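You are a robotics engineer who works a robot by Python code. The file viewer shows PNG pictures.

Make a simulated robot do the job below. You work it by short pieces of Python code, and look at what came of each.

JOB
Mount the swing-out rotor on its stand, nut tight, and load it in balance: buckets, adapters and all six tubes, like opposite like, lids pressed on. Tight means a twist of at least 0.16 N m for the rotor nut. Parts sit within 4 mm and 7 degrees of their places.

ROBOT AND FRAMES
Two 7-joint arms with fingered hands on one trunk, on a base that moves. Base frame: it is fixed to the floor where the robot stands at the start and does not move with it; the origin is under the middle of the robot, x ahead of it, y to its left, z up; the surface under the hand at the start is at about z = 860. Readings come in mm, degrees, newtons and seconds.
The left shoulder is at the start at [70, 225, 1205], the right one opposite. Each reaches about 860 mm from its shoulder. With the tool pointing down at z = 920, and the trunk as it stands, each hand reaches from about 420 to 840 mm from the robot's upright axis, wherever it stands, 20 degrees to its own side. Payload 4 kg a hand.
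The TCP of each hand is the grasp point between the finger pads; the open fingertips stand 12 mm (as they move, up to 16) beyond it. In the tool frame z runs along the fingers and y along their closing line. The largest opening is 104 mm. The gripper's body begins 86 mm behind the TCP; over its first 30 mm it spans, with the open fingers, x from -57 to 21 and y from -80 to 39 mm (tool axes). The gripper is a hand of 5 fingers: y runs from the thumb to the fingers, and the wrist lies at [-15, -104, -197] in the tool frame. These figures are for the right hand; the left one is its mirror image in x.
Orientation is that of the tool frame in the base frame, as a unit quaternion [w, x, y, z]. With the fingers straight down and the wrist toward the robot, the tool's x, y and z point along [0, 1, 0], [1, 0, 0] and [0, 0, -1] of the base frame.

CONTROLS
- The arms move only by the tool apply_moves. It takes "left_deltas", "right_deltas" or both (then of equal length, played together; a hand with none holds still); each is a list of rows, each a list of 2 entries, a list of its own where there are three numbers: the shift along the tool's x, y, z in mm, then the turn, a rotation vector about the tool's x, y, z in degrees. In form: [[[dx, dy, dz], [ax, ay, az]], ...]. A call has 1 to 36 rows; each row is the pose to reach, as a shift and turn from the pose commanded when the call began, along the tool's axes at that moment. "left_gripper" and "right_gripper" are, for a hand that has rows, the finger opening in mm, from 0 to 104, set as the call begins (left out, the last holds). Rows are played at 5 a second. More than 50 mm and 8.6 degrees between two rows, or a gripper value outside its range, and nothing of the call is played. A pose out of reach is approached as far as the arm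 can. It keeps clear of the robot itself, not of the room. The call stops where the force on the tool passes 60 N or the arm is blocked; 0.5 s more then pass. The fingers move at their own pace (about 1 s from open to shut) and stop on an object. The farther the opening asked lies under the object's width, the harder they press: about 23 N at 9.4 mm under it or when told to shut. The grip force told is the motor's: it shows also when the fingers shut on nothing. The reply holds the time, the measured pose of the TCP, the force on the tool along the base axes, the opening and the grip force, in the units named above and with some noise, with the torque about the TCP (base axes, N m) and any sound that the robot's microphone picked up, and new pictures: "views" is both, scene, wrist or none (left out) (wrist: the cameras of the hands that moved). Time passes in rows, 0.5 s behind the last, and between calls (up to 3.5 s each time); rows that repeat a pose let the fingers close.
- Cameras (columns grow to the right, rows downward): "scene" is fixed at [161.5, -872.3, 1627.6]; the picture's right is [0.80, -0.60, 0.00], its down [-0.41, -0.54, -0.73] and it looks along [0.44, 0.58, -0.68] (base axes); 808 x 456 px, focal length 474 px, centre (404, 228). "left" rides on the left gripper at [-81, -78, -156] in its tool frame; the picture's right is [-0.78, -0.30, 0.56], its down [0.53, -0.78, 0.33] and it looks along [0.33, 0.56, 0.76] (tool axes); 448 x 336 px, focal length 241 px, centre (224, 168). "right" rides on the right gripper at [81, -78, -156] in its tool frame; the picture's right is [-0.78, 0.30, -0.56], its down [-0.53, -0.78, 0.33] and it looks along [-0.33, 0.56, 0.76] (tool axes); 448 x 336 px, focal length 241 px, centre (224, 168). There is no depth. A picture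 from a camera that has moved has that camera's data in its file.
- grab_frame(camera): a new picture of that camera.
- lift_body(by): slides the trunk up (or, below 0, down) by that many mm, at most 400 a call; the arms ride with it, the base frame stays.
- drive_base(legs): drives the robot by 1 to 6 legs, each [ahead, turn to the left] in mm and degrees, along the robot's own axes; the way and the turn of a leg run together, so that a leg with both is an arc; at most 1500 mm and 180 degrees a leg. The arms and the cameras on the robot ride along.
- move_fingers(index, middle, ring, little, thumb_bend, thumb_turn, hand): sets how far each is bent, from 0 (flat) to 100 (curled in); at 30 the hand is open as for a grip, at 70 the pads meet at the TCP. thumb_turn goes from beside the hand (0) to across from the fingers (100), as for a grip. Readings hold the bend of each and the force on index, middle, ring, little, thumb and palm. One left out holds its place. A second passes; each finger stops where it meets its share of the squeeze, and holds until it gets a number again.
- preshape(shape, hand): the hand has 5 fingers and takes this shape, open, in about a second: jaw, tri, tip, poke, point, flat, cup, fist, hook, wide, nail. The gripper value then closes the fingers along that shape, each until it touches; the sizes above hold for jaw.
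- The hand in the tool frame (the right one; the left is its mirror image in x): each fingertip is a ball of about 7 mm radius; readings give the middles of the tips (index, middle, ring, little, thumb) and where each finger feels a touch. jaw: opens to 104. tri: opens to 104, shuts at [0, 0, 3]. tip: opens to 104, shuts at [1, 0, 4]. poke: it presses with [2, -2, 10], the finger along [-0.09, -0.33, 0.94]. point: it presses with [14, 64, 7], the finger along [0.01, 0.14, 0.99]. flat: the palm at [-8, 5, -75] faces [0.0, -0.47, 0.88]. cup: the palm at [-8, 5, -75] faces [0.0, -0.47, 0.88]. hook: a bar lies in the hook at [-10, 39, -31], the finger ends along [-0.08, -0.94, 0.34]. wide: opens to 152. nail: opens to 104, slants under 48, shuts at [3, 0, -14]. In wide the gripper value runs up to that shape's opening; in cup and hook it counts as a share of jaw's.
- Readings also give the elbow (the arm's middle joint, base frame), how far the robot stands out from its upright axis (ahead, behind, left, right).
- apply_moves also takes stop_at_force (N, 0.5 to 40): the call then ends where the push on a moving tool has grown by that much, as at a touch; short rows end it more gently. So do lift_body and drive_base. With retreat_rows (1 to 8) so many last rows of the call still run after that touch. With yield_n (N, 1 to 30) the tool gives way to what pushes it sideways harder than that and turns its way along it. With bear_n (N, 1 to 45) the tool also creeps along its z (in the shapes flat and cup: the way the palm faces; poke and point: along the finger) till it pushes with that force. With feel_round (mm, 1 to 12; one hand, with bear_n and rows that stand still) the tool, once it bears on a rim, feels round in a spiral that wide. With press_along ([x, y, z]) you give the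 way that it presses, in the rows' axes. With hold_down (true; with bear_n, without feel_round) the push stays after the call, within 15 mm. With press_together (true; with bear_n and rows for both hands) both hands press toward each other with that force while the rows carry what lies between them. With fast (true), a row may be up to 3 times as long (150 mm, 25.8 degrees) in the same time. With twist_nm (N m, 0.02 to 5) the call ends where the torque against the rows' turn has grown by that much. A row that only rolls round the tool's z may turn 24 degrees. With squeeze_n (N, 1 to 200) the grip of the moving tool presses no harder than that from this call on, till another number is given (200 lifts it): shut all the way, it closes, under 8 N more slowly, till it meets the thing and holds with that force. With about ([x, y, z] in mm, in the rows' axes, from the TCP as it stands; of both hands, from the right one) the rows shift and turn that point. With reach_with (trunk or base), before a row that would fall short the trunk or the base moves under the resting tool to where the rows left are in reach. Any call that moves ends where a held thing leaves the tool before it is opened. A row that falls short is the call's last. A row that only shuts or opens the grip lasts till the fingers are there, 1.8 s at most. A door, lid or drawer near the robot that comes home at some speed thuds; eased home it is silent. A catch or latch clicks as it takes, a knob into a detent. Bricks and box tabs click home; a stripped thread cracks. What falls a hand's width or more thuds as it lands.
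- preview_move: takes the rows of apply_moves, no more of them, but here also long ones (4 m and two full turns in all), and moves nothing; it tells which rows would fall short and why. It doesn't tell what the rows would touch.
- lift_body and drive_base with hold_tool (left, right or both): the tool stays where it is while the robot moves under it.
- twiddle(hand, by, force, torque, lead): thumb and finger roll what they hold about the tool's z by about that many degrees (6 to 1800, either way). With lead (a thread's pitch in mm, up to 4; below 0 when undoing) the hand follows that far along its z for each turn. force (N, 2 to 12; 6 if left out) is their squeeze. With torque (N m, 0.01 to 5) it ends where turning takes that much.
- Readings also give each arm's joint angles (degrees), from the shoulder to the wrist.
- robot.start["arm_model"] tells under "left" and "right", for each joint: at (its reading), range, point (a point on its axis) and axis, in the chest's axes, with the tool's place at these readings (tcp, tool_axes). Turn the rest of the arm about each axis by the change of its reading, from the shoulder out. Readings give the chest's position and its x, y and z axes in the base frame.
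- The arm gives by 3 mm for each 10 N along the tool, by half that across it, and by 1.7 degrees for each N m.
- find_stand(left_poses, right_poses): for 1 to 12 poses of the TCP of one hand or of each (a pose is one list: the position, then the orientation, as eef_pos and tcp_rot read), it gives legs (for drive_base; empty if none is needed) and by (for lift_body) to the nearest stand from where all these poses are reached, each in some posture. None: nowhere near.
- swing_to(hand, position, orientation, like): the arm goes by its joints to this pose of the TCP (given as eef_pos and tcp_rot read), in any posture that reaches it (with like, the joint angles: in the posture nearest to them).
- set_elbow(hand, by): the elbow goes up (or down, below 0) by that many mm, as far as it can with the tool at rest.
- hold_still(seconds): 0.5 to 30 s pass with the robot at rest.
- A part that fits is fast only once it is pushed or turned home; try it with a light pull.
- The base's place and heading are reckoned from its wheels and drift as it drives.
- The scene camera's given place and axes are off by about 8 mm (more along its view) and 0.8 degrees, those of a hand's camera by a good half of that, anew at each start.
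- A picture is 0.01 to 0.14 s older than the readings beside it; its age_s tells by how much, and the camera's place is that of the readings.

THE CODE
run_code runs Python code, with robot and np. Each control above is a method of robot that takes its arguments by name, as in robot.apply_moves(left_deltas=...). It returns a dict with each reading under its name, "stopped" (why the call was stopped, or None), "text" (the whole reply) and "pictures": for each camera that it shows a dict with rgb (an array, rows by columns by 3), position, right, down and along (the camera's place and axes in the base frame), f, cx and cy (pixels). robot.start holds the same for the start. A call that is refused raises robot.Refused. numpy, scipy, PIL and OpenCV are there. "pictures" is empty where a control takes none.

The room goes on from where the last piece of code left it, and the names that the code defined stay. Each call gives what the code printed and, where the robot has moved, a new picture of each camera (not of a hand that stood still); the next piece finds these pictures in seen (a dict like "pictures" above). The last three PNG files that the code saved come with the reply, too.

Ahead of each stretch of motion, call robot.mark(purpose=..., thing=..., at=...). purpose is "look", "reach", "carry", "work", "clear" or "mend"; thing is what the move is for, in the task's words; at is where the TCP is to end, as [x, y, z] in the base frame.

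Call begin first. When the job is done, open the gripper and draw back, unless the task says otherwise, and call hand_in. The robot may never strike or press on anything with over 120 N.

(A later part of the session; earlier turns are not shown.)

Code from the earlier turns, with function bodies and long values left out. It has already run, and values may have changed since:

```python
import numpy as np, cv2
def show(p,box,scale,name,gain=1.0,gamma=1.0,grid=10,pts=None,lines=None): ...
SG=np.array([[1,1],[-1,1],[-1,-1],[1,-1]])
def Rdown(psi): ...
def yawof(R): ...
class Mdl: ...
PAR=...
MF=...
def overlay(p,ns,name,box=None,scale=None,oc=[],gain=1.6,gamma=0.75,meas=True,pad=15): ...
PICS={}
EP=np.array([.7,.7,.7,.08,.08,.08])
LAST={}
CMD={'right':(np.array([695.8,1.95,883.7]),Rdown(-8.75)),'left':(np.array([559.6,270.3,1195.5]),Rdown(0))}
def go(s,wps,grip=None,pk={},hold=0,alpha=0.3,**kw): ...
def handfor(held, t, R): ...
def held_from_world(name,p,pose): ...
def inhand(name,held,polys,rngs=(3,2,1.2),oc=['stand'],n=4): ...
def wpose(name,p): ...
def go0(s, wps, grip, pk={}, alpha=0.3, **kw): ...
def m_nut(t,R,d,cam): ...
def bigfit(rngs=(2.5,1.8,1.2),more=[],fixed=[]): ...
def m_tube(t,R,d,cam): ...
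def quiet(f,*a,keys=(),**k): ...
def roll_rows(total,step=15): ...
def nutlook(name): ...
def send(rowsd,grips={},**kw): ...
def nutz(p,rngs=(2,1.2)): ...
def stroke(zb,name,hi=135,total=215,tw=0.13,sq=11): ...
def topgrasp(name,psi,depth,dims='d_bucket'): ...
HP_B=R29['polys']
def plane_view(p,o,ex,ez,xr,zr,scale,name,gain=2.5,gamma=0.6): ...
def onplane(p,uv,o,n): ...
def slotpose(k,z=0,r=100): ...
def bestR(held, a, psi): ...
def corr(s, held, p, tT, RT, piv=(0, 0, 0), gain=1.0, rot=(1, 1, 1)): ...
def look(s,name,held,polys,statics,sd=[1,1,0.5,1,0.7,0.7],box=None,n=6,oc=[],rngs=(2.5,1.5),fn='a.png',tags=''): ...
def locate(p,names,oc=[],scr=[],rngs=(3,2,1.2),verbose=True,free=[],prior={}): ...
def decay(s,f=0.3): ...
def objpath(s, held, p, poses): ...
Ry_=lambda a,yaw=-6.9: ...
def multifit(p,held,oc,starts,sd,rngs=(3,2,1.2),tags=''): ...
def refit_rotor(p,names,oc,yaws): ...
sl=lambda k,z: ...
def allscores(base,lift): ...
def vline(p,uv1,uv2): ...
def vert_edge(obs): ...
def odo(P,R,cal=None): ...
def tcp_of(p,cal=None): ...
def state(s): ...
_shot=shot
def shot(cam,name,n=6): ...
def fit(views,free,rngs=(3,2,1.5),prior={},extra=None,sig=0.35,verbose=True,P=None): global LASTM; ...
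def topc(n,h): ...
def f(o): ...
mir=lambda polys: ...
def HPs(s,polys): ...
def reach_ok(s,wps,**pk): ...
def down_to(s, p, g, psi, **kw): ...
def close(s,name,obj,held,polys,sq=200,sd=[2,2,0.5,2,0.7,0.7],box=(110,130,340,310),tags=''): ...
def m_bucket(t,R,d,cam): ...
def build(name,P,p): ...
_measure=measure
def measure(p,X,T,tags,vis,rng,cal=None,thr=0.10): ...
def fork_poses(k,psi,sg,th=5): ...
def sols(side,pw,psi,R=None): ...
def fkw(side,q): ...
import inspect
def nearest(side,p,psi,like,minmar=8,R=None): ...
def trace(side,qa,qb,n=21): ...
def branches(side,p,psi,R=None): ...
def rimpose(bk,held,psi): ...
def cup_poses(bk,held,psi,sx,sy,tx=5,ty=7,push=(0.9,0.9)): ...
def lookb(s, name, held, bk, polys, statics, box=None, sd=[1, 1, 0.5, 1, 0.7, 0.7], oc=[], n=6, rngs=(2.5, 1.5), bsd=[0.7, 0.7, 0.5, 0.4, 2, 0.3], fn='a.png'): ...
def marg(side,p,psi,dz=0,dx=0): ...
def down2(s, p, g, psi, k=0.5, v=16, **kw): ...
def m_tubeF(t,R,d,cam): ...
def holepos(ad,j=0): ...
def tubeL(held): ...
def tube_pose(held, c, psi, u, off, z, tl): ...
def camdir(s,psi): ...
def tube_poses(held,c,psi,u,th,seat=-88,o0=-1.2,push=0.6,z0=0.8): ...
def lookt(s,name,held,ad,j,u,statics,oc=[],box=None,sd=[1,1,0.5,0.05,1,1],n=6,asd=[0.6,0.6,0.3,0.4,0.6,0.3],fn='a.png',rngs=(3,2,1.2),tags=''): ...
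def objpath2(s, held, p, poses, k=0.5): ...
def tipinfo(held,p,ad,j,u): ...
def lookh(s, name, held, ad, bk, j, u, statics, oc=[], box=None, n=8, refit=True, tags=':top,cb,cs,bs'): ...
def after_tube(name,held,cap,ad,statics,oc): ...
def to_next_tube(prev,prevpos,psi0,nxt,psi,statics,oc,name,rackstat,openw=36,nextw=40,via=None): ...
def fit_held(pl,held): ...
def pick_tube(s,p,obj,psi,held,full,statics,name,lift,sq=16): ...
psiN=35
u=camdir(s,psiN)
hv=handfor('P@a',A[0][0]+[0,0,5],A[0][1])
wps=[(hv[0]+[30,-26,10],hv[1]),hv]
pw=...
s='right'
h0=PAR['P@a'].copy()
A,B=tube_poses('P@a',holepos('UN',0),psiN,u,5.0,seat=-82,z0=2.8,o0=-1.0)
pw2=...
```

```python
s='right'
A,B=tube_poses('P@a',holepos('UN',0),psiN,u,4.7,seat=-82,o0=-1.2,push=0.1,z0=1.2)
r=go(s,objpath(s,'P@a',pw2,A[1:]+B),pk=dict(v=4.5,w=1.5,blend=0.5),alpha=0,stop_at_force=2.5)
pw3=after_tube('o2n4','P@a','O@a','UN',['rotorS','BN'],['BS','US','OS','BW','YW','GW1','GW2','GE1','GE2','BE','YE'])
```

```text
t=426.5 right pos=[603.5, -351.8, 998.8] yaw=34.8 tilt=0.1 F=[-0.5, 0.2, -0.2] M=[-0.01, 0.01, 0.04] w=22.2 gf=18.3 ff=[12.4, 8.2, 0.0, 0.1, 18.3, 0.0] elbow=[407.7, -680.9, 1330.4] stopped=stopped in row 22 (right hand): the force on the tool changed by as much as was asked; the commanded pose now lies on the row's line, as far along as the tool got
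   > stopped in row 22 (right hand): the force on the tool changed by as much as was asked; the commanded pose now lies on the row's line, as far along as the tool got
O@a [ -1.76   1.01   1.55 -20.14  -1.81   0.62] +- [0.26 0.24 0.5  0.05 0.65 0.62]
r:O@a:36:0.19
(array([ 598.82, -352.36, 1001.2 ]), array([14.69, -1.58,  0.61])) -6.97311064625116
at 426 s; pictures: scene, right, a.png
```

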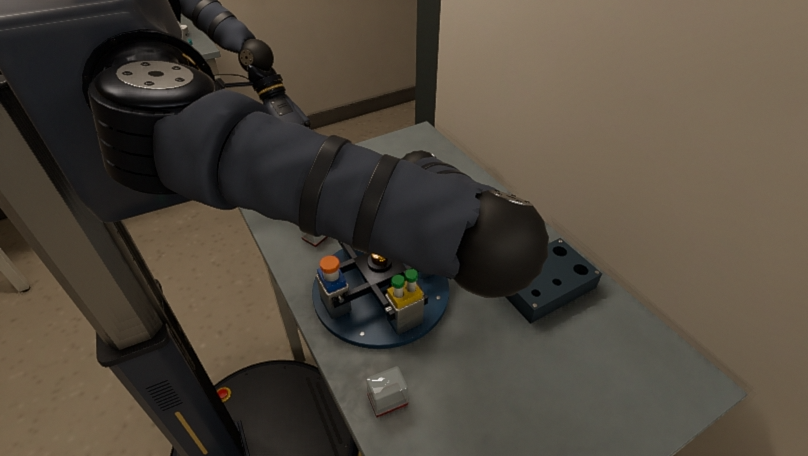

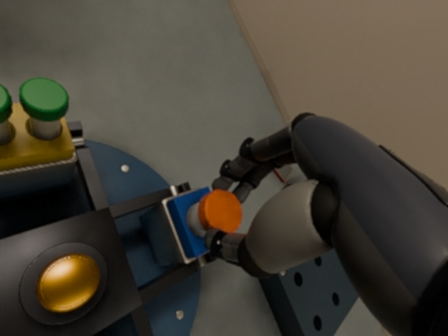

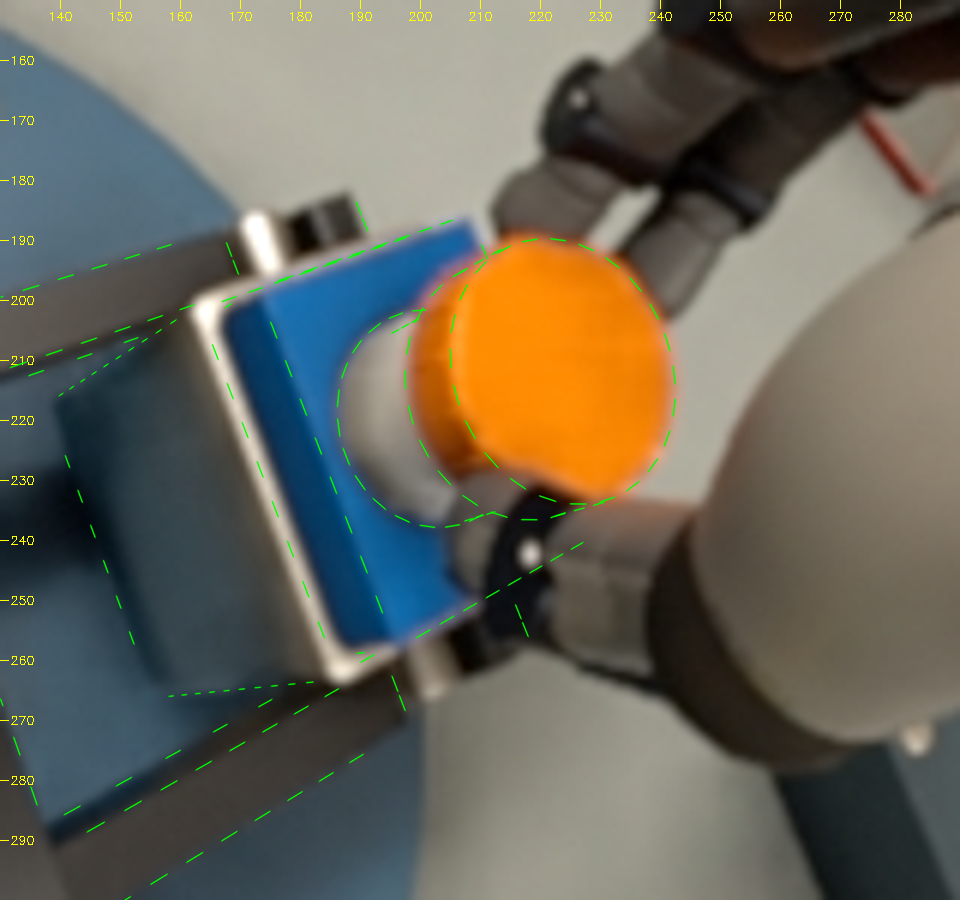

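```python
pL=shot('left','lidL',12); pL['polys']=HPs('left',HP_B)
show(pL,(210,100,330,270),6,'a.png',gain=1.7,gamma=0.9)
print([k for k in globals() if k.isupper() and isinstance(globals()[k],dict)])
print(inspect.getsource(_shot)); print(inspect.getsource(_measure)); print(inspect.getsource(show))
```

```text
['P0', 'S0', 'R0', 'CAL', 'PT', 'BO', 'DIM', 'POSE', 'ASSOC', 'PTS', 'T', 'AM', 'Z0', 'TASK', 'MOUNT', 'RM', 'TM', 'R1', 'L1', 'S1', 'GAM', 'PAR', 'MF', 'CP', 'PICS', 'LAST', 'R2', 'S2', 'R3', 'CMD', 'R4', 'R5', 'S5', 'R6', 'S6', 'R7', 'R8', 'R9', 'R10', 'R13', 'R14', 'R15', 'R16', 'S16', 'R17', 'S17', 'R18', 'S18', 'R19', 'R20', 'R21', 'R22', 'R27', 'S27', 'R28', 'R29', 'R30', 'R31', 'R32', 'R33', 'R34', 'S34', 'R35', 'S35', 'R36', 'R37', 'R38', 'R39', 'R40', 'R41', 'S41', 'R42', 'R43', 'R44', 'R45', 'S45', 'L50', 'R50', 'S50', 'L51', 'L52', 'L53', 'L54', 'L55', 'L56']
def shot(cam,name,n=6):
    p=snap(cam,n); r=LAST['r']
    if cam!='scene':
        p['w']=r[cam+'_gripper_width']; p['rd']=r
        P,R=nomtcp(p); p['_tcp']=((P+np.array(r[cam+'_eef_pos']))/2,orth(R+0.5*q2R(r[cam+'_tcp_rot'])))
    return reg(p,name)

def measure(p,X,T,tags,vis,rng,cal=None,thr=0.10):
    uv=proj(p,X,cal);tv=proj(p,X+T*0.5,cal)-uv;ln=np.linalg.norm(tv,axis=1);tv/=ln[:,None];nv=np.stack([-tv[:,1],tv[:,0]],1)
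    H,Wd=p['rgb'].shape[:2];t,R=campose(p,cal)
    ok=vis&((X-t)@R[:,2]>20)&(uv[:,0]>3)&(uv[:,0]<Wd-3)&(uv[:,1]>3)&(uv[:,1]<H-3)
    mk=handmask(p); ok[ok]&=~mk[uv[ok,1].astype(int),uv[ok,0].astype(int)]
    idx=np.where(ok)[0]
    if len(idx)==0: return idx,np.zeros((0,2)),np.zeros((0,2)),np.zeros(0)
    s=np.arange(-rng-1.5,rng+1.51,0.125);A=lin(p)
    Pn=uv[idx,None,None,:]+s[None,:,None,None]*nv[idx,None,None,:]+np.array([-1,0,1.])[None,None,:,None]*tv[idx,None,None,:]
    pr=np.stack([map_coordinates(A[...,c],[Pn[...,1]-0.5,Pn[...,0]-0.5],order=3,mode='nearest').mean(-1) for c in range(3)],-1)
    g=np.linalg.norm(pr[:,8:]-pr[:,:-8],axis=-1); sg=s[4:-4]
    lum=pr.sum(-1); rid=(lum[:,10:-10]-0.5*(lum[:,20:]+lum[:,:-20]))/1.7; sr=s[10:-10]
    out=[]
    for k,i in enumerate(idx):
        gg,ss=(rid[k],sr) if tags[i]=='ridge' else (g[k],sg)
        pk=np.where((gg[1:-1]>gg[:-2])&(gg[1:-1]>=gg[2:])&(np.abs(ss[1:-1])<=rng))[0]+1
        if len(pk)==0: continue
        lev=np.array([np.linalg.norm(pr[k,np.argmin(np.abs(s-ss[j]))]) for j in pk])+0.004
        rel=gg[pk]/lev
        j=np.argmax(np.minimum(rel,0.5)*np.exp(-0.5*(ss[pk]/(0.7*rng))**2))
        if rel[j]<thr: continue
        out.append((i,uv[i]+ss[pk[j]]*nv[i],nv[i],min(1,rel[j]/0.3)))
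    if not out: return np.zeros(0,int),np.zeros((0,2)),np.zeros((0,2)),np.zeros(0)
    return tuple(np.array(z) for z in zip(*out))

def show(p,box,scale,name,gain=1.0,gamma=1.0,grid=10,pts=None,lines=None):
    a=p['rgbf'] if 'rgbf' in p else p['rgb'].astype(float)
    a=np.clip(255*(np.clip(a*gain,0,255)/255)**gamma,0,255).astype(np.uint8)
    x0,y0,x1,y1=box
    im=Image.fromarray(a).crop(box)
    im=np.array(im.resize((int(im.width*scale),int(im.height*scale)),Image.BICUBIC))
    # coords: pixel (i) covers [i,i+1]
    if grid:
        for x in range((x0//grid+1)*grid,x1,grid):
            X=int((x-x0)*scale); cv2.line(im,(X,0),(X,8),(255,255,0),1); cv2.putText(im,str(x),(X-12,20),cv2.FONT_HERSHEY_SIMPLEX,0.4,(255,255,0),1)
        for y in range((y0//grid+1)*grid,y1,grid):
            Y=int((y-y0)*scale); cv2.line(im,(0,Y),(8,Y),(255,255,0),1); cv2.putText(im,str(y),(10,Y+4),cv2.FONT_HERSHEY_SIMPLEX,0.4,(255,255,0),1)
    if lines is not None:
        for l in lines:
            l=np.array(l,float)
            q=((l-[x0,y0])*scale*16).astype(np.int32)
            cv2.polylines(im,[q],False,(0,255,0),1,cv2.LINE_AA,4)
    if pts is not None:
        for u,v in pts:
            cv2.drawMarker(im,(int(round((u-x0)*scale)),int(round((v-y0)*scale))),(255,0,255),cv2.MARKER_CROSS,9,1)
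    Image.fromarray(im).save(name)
at 426 s; pictures: a.png
```

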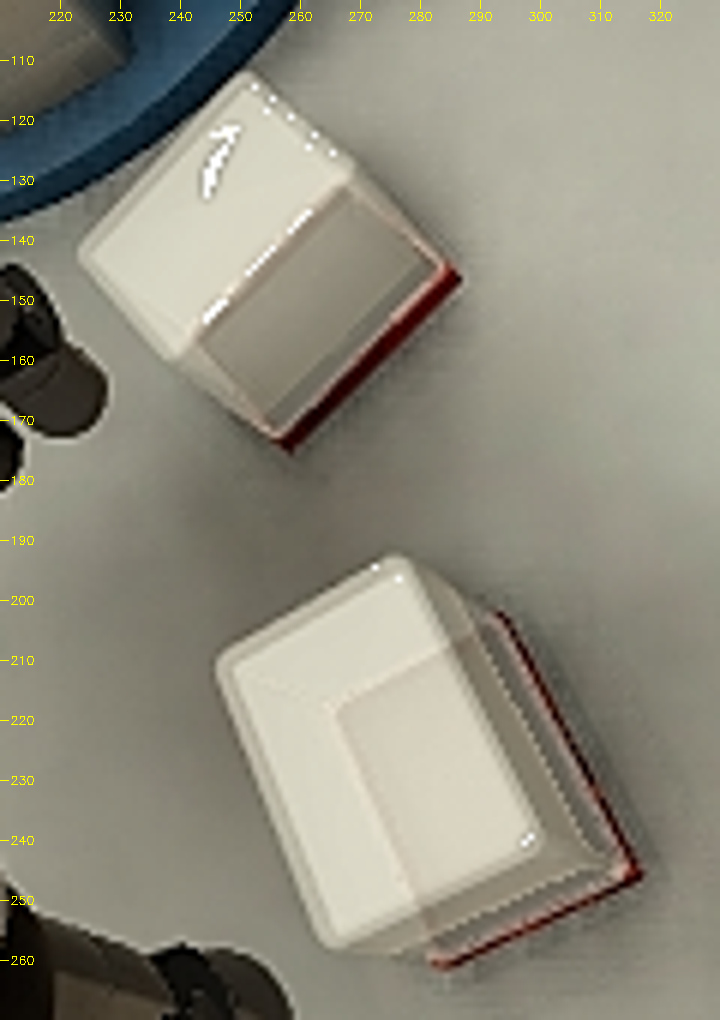

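```python
print(list(PICS)[-60:])
show(PICS['y1c'],(290,30,385,145),9,'a.png',gain=1.9,gamma=0.9)
show(PICS['u2c'],(150,60,225,145),12,'b.png',gain=1.9,gamma=0.9)
show(PICS['u2s3'],(175,60,245,135),13,'c.png',gain=1.9,gamma=0.9)
```

```text
['u1n2', 'u1n3', 'afterU1', 'y2a', 'y2c', 'y2e', 'y2e2', 'y2e3', 'afterY2', 'o1a', 'o1c', 'o1l', 'sc_o1', 'o1s', 'o1s2', 'o1s3', 'afterO1', 'g1a', 'g1d', 'g1c', 'g1l', 'sc_g1', 'g1w', 'g1w2', 'g1w3', 'afterGW1', 'g2a', 'g2d', 'g2c', 'g2c2', 'g2l', 'g2w', 'g2w2', 'g2w3', 'afterGW2', 'g3a', 'g3d', 'g3c', 'g3l', 'g3e', 'g3e2', 'g3e3', 'afterGE1', 'g4a', 'g4d', 'g4c', 'g4l', 'g4e', 'g4e2', 'g4e3', 'afterGE2', 'o2a', 'o2d', 'o2c', 'o2l', 'o2n', 'o2n2', 'o2n3', 'o2n4', 'lidL']
at 426 s; pictures: a.png, b.png, c.png
```

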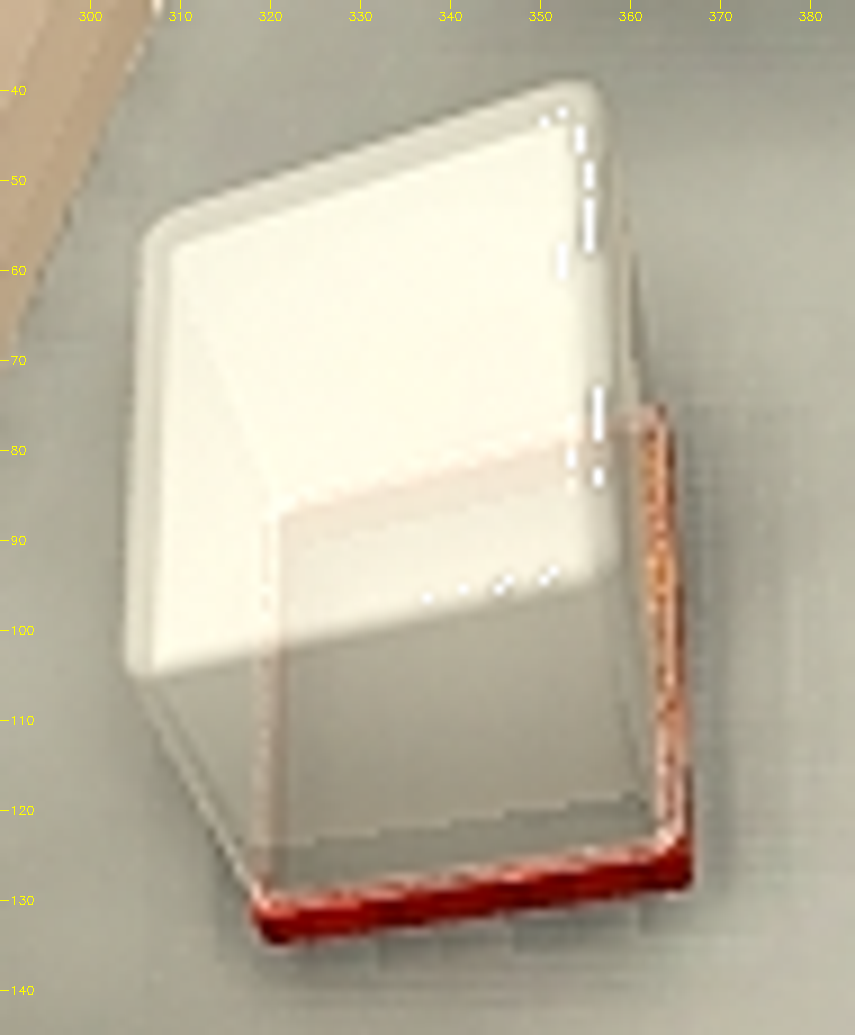

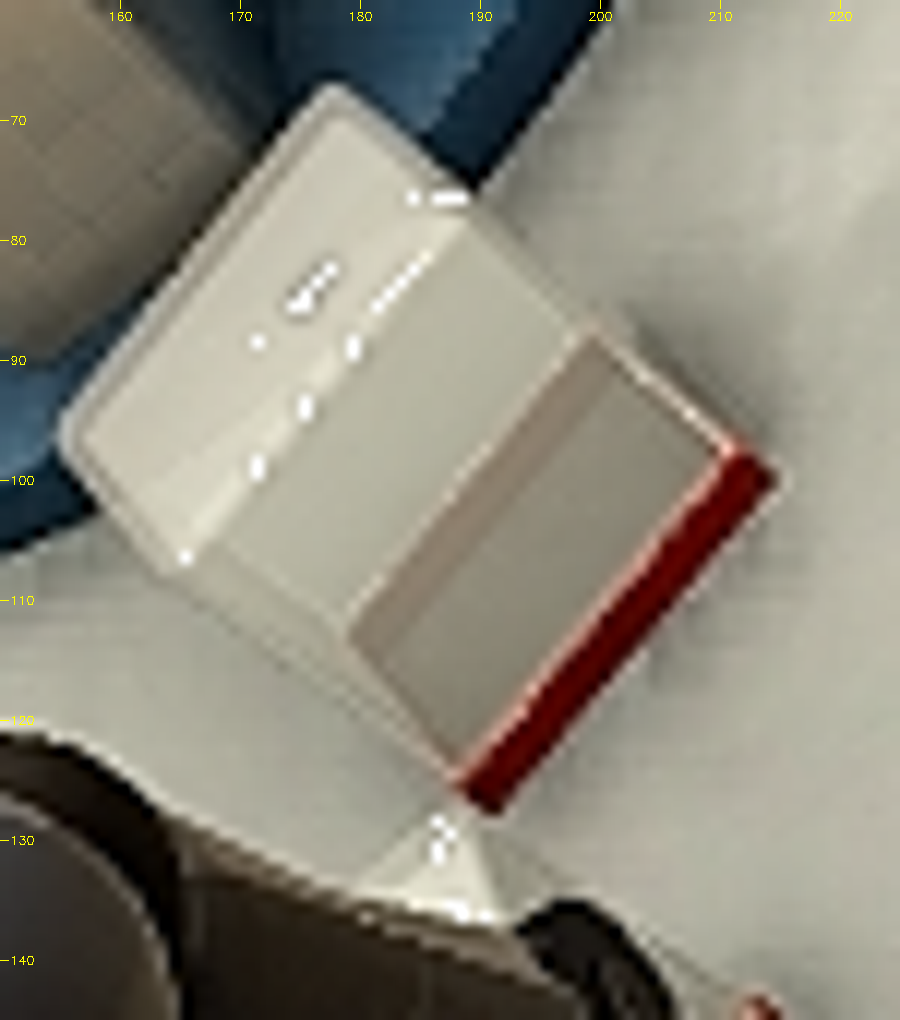

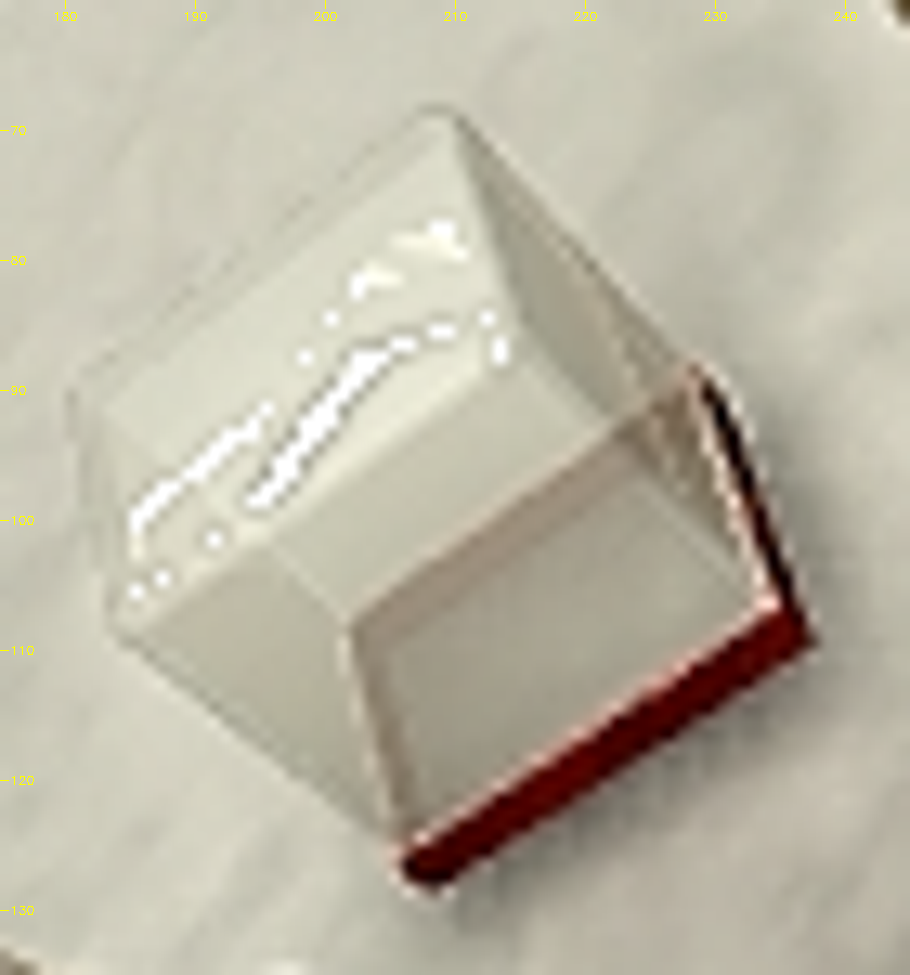

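```python
def m_lid(t,R,d,cam):
    lx,ly,h,bx,by,hb,rr=d; m=Mdl(t,R); v=R.T@(cam-t)
    for a,b,n in (((1,1),(-1,1),(0,1)),((-1,1),(-1,-1),(-1,0)),((-1,-1),(1,-1),(0,-1)),((1,-1),(1,1),(1,0))):
        dist=v[0]*n[0]-bx/2*abs(n[0])+v[1]*n[1]-by/2*abs(n[1])
        near=dist>0
        m.seg((a[0]*bx/2,a[1]*by/2,0),(b[0]*bx/2,b[1]*by/2,0),12,'bb' if near else 'skip',0.12)
        m.seg((a[0]*bx/2,a[1]*by/2,hb),(b[0]*bx/2,b[1]*by/2,hb),12,'bt' if near and dist>60 else 'skip',0.12)
        # outline of the rounded top edge on the far sides
        el=np.arctan2(-dist,v[2]-h); ox=rr*(1-np.cos(el)); oz=rr*(1-np.sin(abs(el)))
        hx=lx/2-ox*abs(n[0]); hy=ly/2-ox*abs(n[1])
        m.seg((a[0]*hx,a[1]*hy,h-oz),(b[0]*hx,b[1]*hy,h-oz),10,'skip' if near else 'sil',0.16)
    ang=[np.arctan2(np.cross(-v[:2],np.array([x*lx/2,y*ly/2])-v[:2]),-v[:2]@(np.array([x*lx/2,y*ly/2])-v[:2])) for x,y in SG]
    for i in (np.argmin(ang),np.argmax(ang)):
        x,y=SG[i]; m.seg((x*(lx/2-0.3*rr),y*(ly/2-0.3*rr),hb+4),(x*(lx/2-0.3*rr),y*(ly/2-0.3*rr),h-3),10,'v')
    m.box([-lx/2+1.5,-ly/2+1.5,0.5],[lx/2-1.5,ly/2-1.5,h-1.5])
    return m
MF['D']=(m_lid,'d_lid'); PAR['d_lid']=np.array([57.,43.,58.,59.,45.,6.,2.])
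for k in ('y1a','y1c','u2a','u2c','u2s','u2s3','afterU2','lidL','o1a','o1c','o2l','o1l'):
    print(k,PICS[k].get('drift'),PAR.get(PICS[k].get('drift')))
locate(pL,['rotorS','BW','YW','BS','BN'],oc=['GW1','GW2','US','UN','OS'])
overlay(PICS['y1c'],['D3'],'a.png',box=(290,30,385,145),scale=8)
overlay(pL,['D1','D2'],'b.png',box=(210,100,330,270),scale=6)
overlay(PICS['u2s3'],['D4'],'c.png',box=(175,60,245,135),scale=12)
```

```text
y1a e_y1a [ 0.31 -0.52  0.46 -0.01  0.07 -0.01]
y1c e_y1c [0. 0. 0. 0. 0. 0.]
u2a e_u2a [ 0.46  0.27  1.21 -0.01 -0.03 -0.02]
u2c e_u2c [0. 0. 0. 0. 0. 0.]
u2s e_u2s [-0.2  -0.16 -0.57  0.05 -0.01 -0.02]
u2s3 e_u2s3 [ 0.26 -0.06  0.05 -0.01 -0.01 -0.01]
afterU2 e_afterU2 [-0.56  0.81 -0.01  0.04 -0.01 -0.31]
lidL e_lidL [0. 0. 0. 0. 0. 0.]
o1a e_o1a [-0.58 -0.51  0.06  0.05 -0.    0.09]
o1c e_o1c [0. 0. 0. 0. 0. 0.]
o2l e_o2l [0. 0. 0. 0. 0. 0.]
o1l e_o1l [0. 0. 0. 0. 0. 0.]
e_lidL [ 0.33  0.2  -1.21  0.01  0.03  0.13] +- [0.37 0.36 0.4  0.05 0.06 0.06]
rotorS [ 498.8  -341.3   922.9    -6.85    0.      0.  ] +- [0.11]
l:rotorS:210:0.17 l:BW:42:0.21 l:YW:42:0.21 l:BS:34:0.30 l:BN:22:0.21
at 426 s; pictures: a.png, b.png, c.png
```

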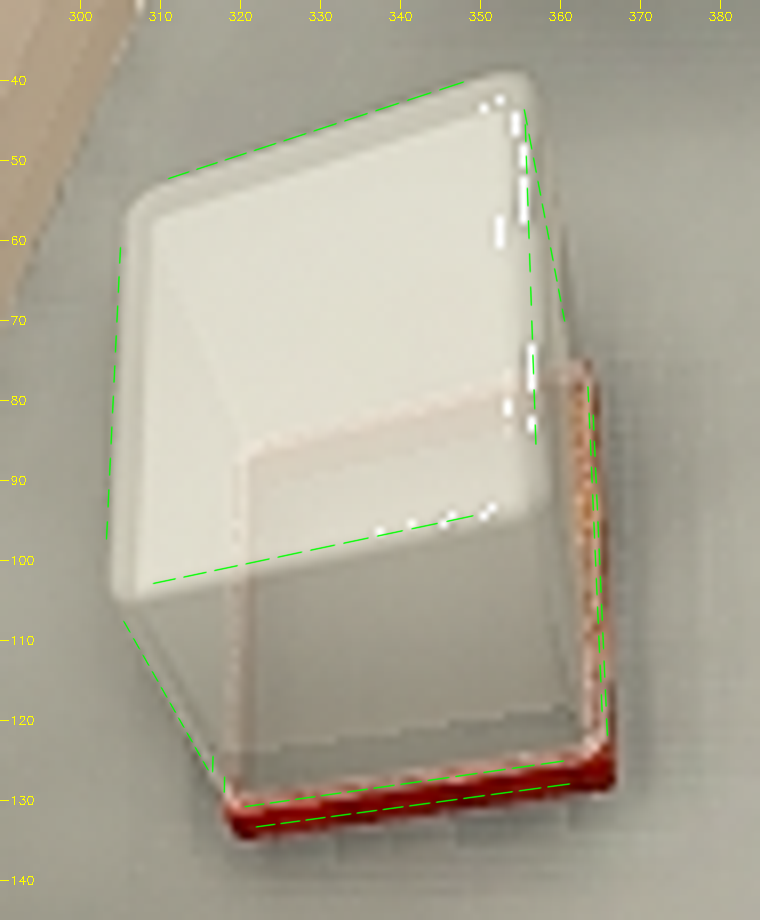

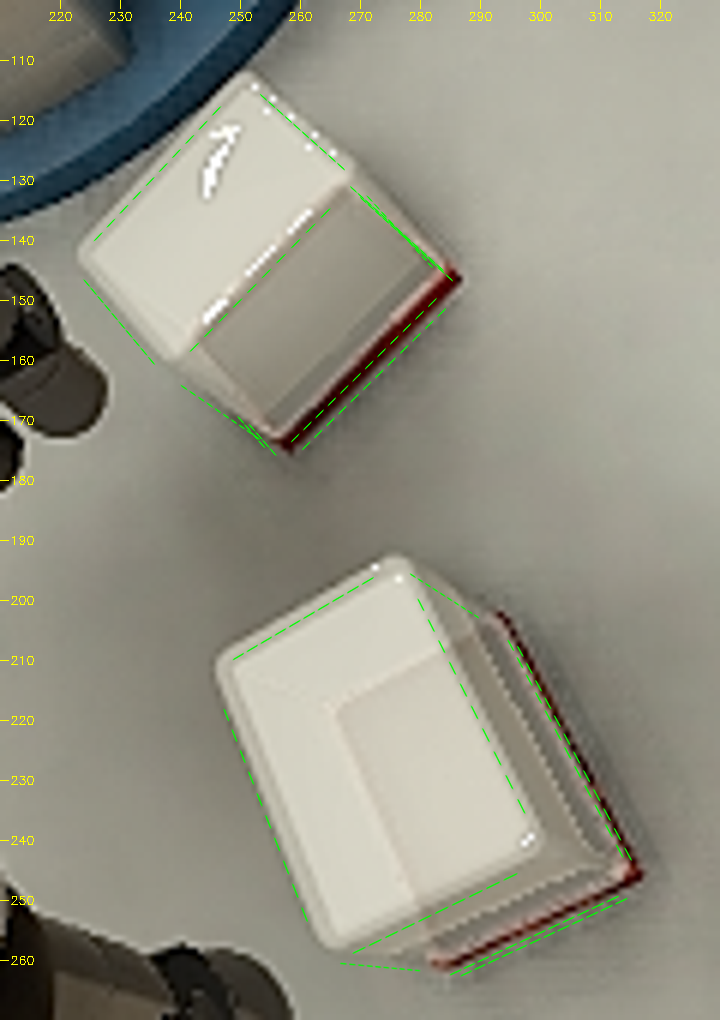

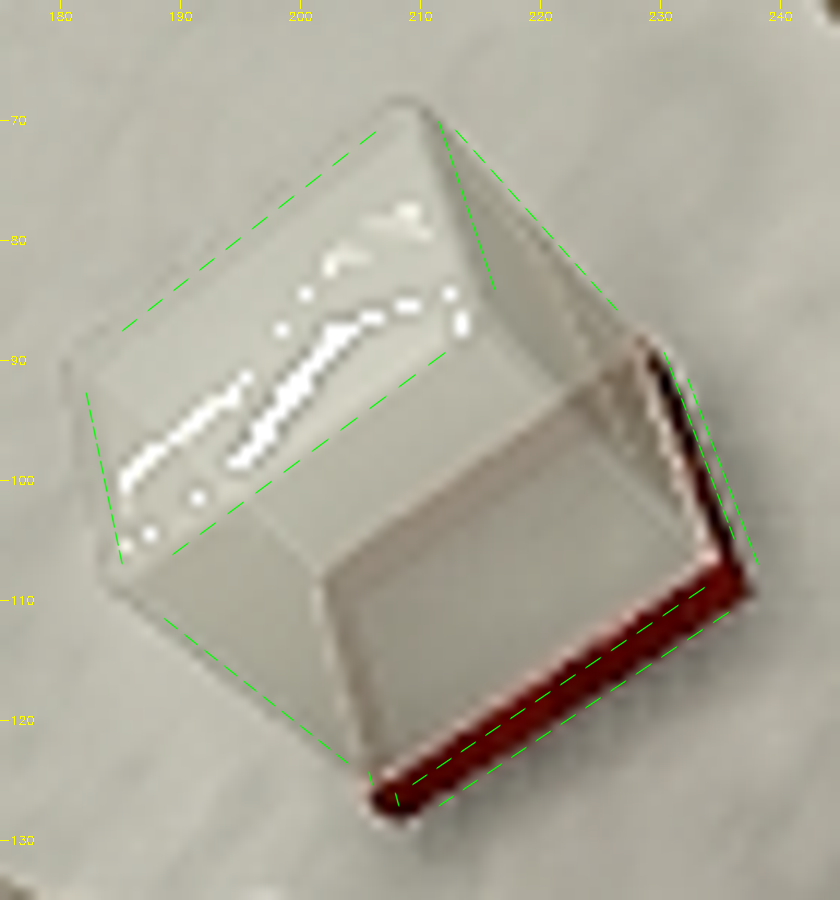

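```python
PAR['D1'][:2]+=[0,-2]; PAR['D2'][:2]+=[0,-1.5]; PAR['D4'][:2]+=[1,-1]; PAR['D3'][:2]+=[-1,0.5]
V=[('y1a',['D3']),('y1c',['D3']),('o1a',['D3']),('o1c',['D3']),('o1l',['D3']),('o2l',['D3']),('g2a',['D3']),('u1n3',['D3']),
   ('lidL',['D1','D2']),('u2a',['D2']),('u2c',['D2']),('g1w3',['D2','D1']),('g2w3',['D2','D1']),('g2w2',['D2','D1']),
   ('u2s',['D4']),('u2s3',['D4']),('afterU2',['D4']),('b2w3',['D4']),('y1w3',['D4'])]
views=[(PICS[k],n,[]) for k,n in V]
fr=['D1','D2','D3','D4',('d_lid',[0,1,2,3,4,5])]+[PICS[k]['drift'] for k in ('y1c','o1c','o1l','o2l','u2c')]
pr={PICS[k]['drift']:(np.zeros(6),EP) for k in ('y1c','o1c','o1l','o2l','u2c')}
fit(views,['D1','D2','D3','D4'],rngs=(2.5,2),verbose=False)
fit(views,fr,prior=pr,rngs=(2,1.5,1.2,1.0))
overlay(PICS['y1c'],['D3'],'a.png',box=(290,30,385,145),scale=8)
overlay(pL,['D1','D2'],'b.png',box=(210,100,330,270),scale=6)
overlay(PICS['u2s3'],['D4'],'c.png',box=(175,60,245,135),scale=12)
```

```text
D1 [481.87  -3.39  90.03] +- [0.08 0.07 0.22]
D2 [ 470.4  -122.6    17.52] +- [0.05 0.05 0.15]
D3 [ 857.56 -353.49  103.28] +- [0.07 0.06 0.12]
D4 [ 371.79 -544.7   165.63] +- [0.06 0.1  0.24]
d_lid [57.05 42.61 60.45 57.31 43.38  8.1   2.  ] +- [0.08 0.11 0.08 0.09 0.1  0.08]
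e_y1c [-0.88 -0.61  0.5  -0.02  0.02 -0.01] +- [0.23 0.22 0.33 0.08 0.07 0.07]
e_o1c [-0.46  0.41  0.5   0.01  0.01  0.02] +- [0.29 0.26 0.37 0.08 0.08 0.07]
e_o1l [-0.18 -0.78  0.59 -0.06 -0.01  0.  ] +- [0.37 0.37 0.56 0.07 0.07 0.08]
e_o2l [-0.54  0.12  0.14  0.    0.02  0.02] +- [0.39 0.38 0.53 0.07 0.07 0.07]
e_u2c [ 0.2  -0.12 -0.47  0.03 -0.01 -0.  ] +- [0.33 0.45 0.41 0.07 0.08 0.07]
l:D3:71:0.21 l:D3:73:0.13 r:D3:59:0.15 r:D3:57:0.13 r:D3:73:0.14 r:D3:59:0.06 r:D3:64:0.27 r:D3:51:0.63 l:D1:62:0.28 l:D2:74:0.23 l:D2:63:0.12 l:D2:63:0.12 r:D2:78:0.15 r:D1:62:0.17 r:D2:79:0.14 r:D1:61:0.25 r:D2:81:0.14 r:D1:70:0.39 l:D4:73:0.18 l:D4:71:0.26 l:D4:75:0.38 l:D4:54:0.21 l:D4:57:0.52
at 426 s; pictures: a.png, b.png, c.png
```

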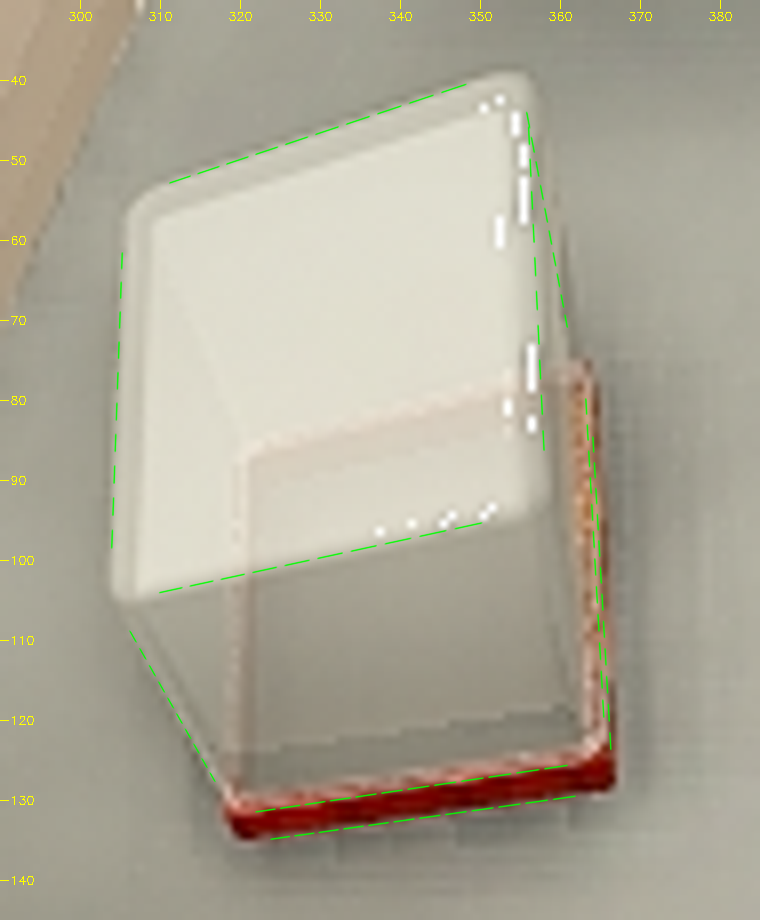

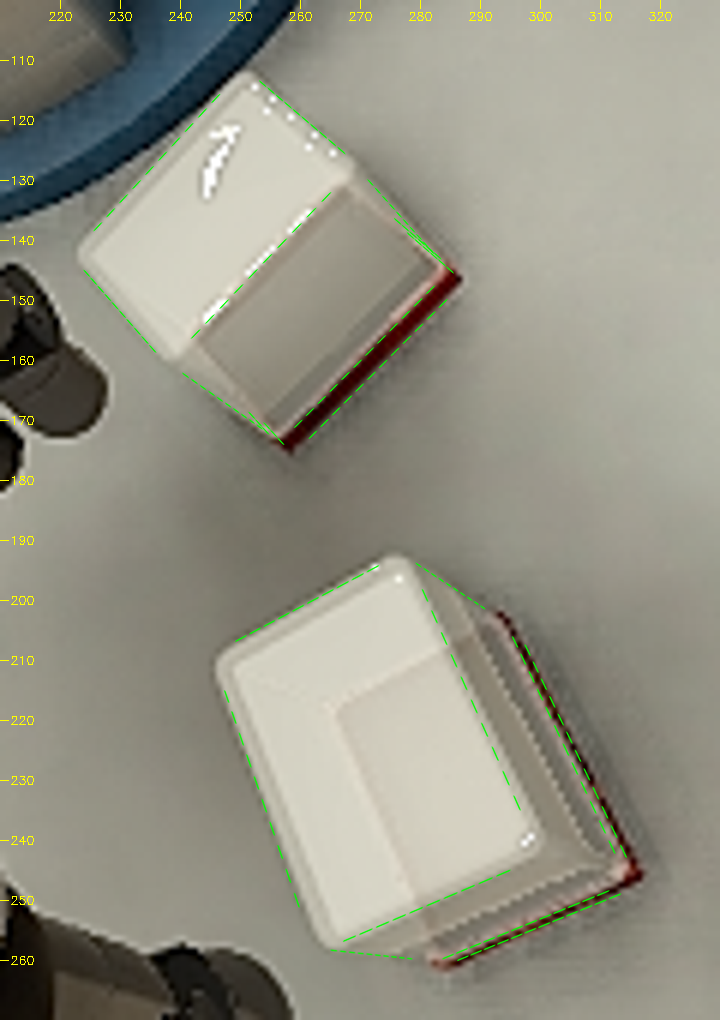

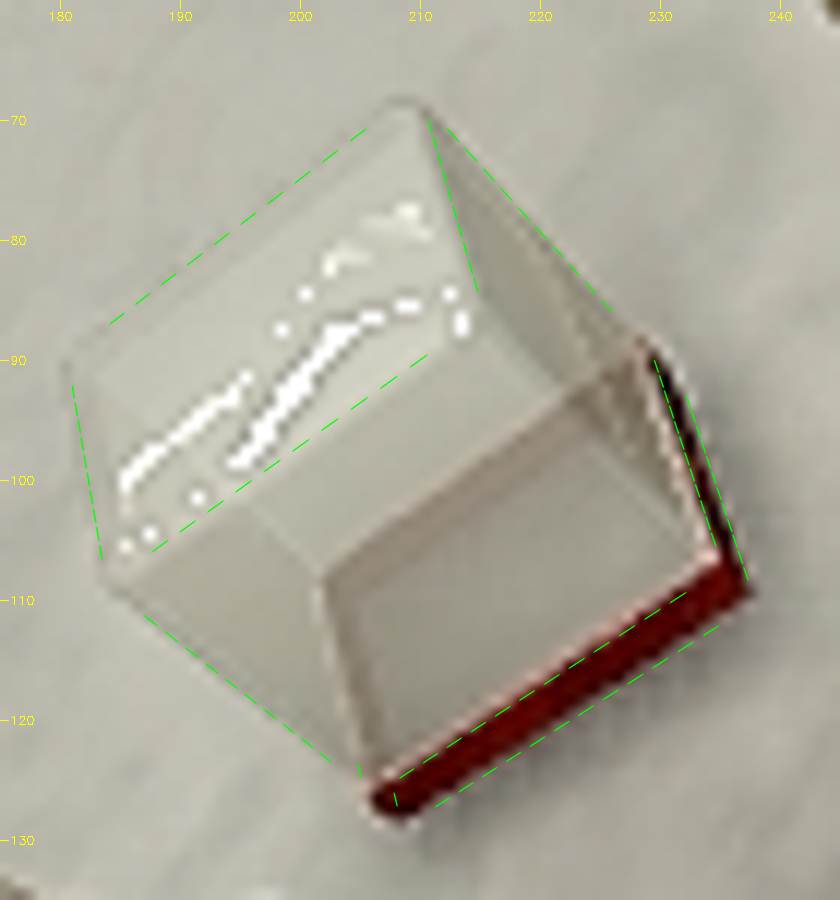

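```python
s='right'
PAR['d_lid']=np.array([57.1,43.0,60.45,57.3,43.4,8.1,2.])
P,Rc=CMD[s]
psiD=13.3; gD=topgrasp('D3',psiD,8,'d_lid')+Rdown(psiD)@[0,1.2,0]; print(gD)
wps=[(np.array([720,-353,1035.]),Rdown(25)),(gD+[0,0,55],Rdown(psiD))]
ok=reach_ok(s,[(P+[0,0,42],Rdown(35))]+wps+[(gD,Rdown(psiD))],w=8.4); print(ok)
if ok:
    robot.mark(purpose='clear',thing='tube',at=[float(x) for x in P+[0,0,42]])
    go0(s,[(P+[0,0,42],Rdown(35))],48,alpha=0)
    PAR['ON']=np.array([598.5,-352.4,1001.5,0,0,0])
    p=shot(s,'afterO2',6); p['polys']=HPs(s,HP_B)
    locate(p,['rotorS','BN','UN'],oc=['BW','YW','GW1','GW2','ON'],verbose=False)
    fit([(p,['ON'],['rotorS','UN'])],['ON'],prior={'ON':(None,np.array([1,1,2,0.1,1,1]))},rngs=(2.5,1.5)); print(PAR['rotorS'])
    overlay(p,['ON','UN','BN','rotorS'],'a.png',box=(100,150,280,300),scale=5)
    robot.mark(purpose='reach',thing='lid',at=[float(x) for x in gD])
    go(s,wps,grip=64,pk=dict(blend=60))
    p=shot(s,'d3a',6); p['polys']=HPs(s,HP_B)
    locate(p,['D3']); overlay(p,['D3'],'b.png',box=(120,170,260,290),scale=7); pD=p; print(LAST['r']['right_joint angles'],LAST['r']['chest position'])
```

```text
[ 858.72 -353.22  914.42]
True
t=428.5 right pos=[602.9, -351.7, 1039.8] yaw=34.8 tilt=0.2 F=[0.2, 0.0, 0.2] M=[0.0, -0.02, -0.02] w=48.0 gf=0.1 ff=[0.0, 0.1, 0.0, 0.0, 0.0, 0.0] elbow=[403.3, -686.5, 1354.6] stopped=None
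   measured-commanded [-0.43 -0.7  -1.14] [ 0.12 -0.13 -0.14]
ON [ 598.04 -352.66 1000.98   -0.     -0.23   -0.86] +- [0.34 0.1  0.66 0.1  0.39 0.56]
r:ON:40:0.14
[ 498.8  -341.3   922.9    -6.91    0.      0.  ]
t=430.8 right pos=[859.7, -356.1, 969.2] yaw=13.4 tilt=0.0 F=[-0.3, -0.2, 0.1] M=[0.0, -0.01, 0.03] w=63.7 gf=0.1 ff=[0.1, 0.1, 0.0, 0.1, 0.1, 0.0] elbow=[515.1, -526.8, 1301.4] stopped=None
   measured-commanded [-1.06 -3.72 -0.33] [-0.02 -0.13  0.07]
e_d3a [-0.51 -0.69 -1.1  -0.03 -0.    0.  ] +- [0.28 0.25 0.51 0.1  0.1  0.1 ]
r:D3:42:0.05
[75.7, 13.4, -109.1, 53.9, 68.4, -30.5, 35.7] [186.0, -181.5, 1388.5]
at 431 s; pictures: scene, right, a.png, b.png
```

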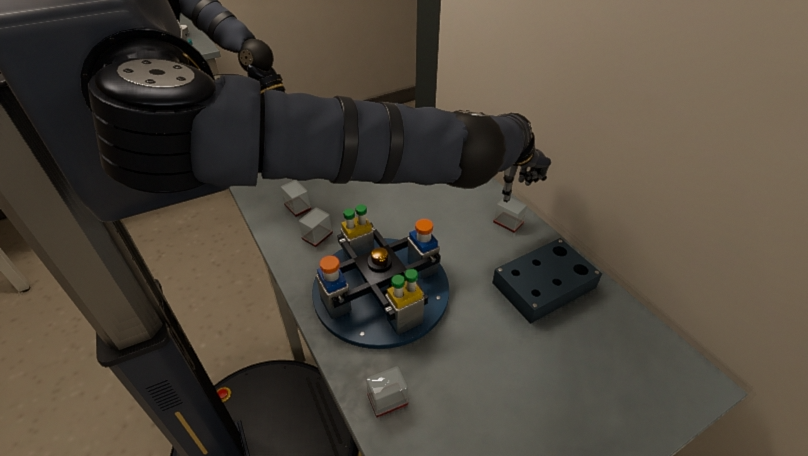

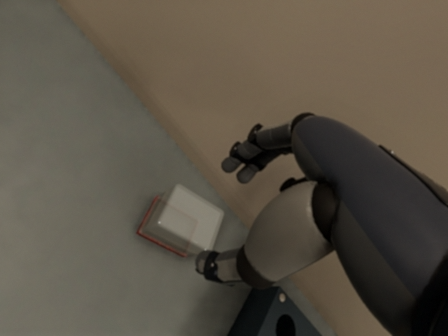

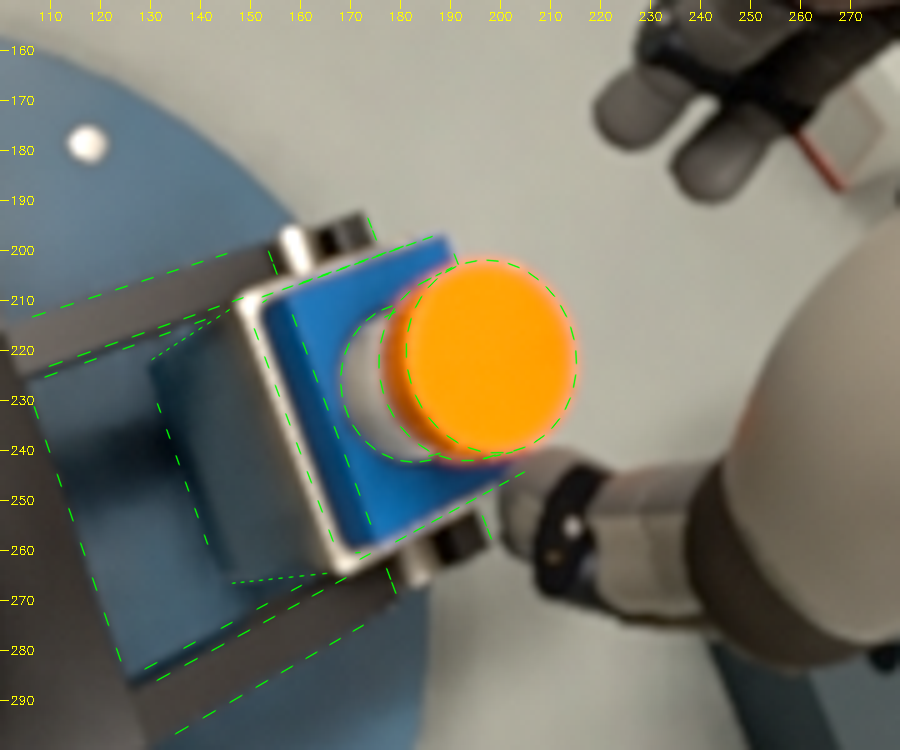

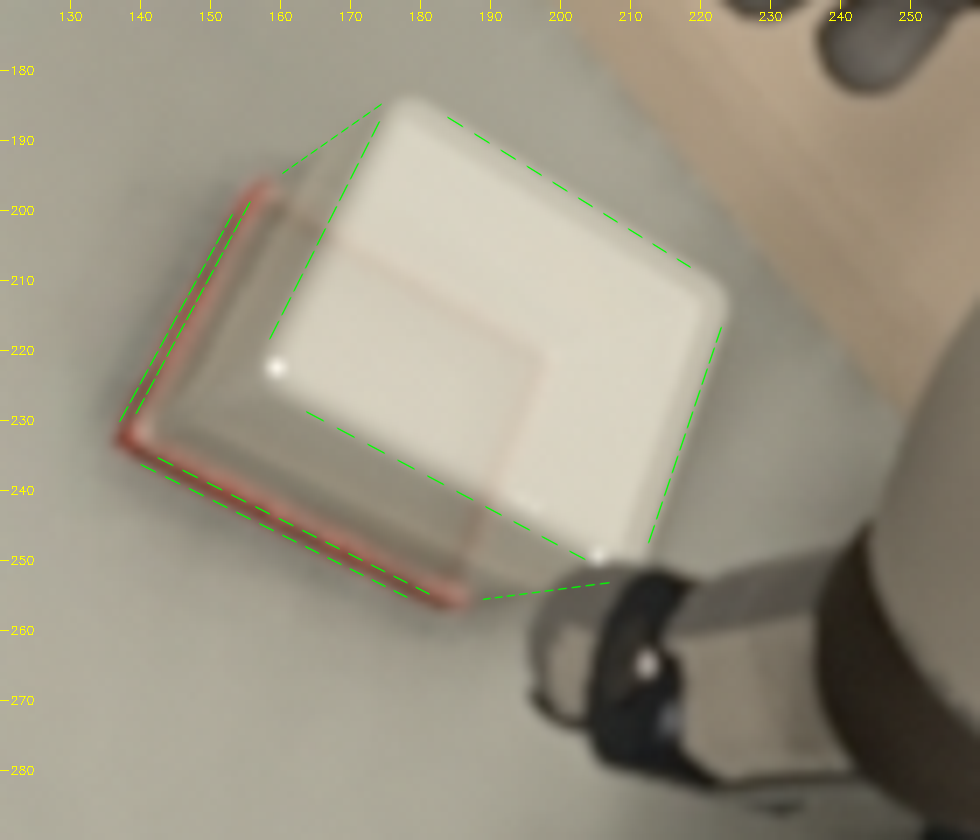

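```python
s='right'
r=down2(s,pD,gD,psiD,k=0.4,stop_at_force=5)
if r['stopped'] is None:
    pc=close(s,'d3c','D3','D@a',HP_B,sq=200,box=(130,150,280,280))
```

```text
t=433.5 right pos=[861.7, -351.0, 915.1] yaw=13.4 tilt=0.0 F=[-0.4, 0.2, -0.6] M=[-0.01, 0.01, 0.02] w=63.7 gf=0.0 ff=[0.0, 0.1, 0.0, 0.1, 0.0, 0.1] elbow=[512.8, -496.0, 1261.7] stopped=None
   measured-commanded [-0.07 -0.34 -0.19] [-0.03 -0.08  0.06]
t=435.2 right pos=[861.7, -352.0, 913.9] yaw=13.4 tilt=0.0 F=[0.1, 0.1, -0.7] M=[-0.01, 0.02, -0.03] w=37.1 gf=22.9 ff=[10.8, 10.9, 0.0, 0.0, 21.7, 0.1] elbow=[511.3, -493.8, 1264.2] stopped=None
   measured-commanded [-0.31 -1.68 -1.44] [-0.08 -0.13  0.07]
[[8.7, 20.3, 4.2], [-8.3, 21.4, 4.4], None, None, [0.2, -23.6, 3.4]] [[7.5, 25.3, 4.0], [-7.8, 25.2, 4.8], [-25.1, -7.0, -59.0], [-35.6, -7.6, -64.7], [0.4, -27.8, 2.6]]
[ -2.03  -0.23 -52.25  89.91   0.11  -0.11]
D@a [ -2.15  -1.73 -52.25  89.88   0.06  -0.76] +- [0.18 0.18 0.47 0.4  0.49 0.57]
r:D@a:25:0.07
at 435 s; pictures: scene, right, a.png
```

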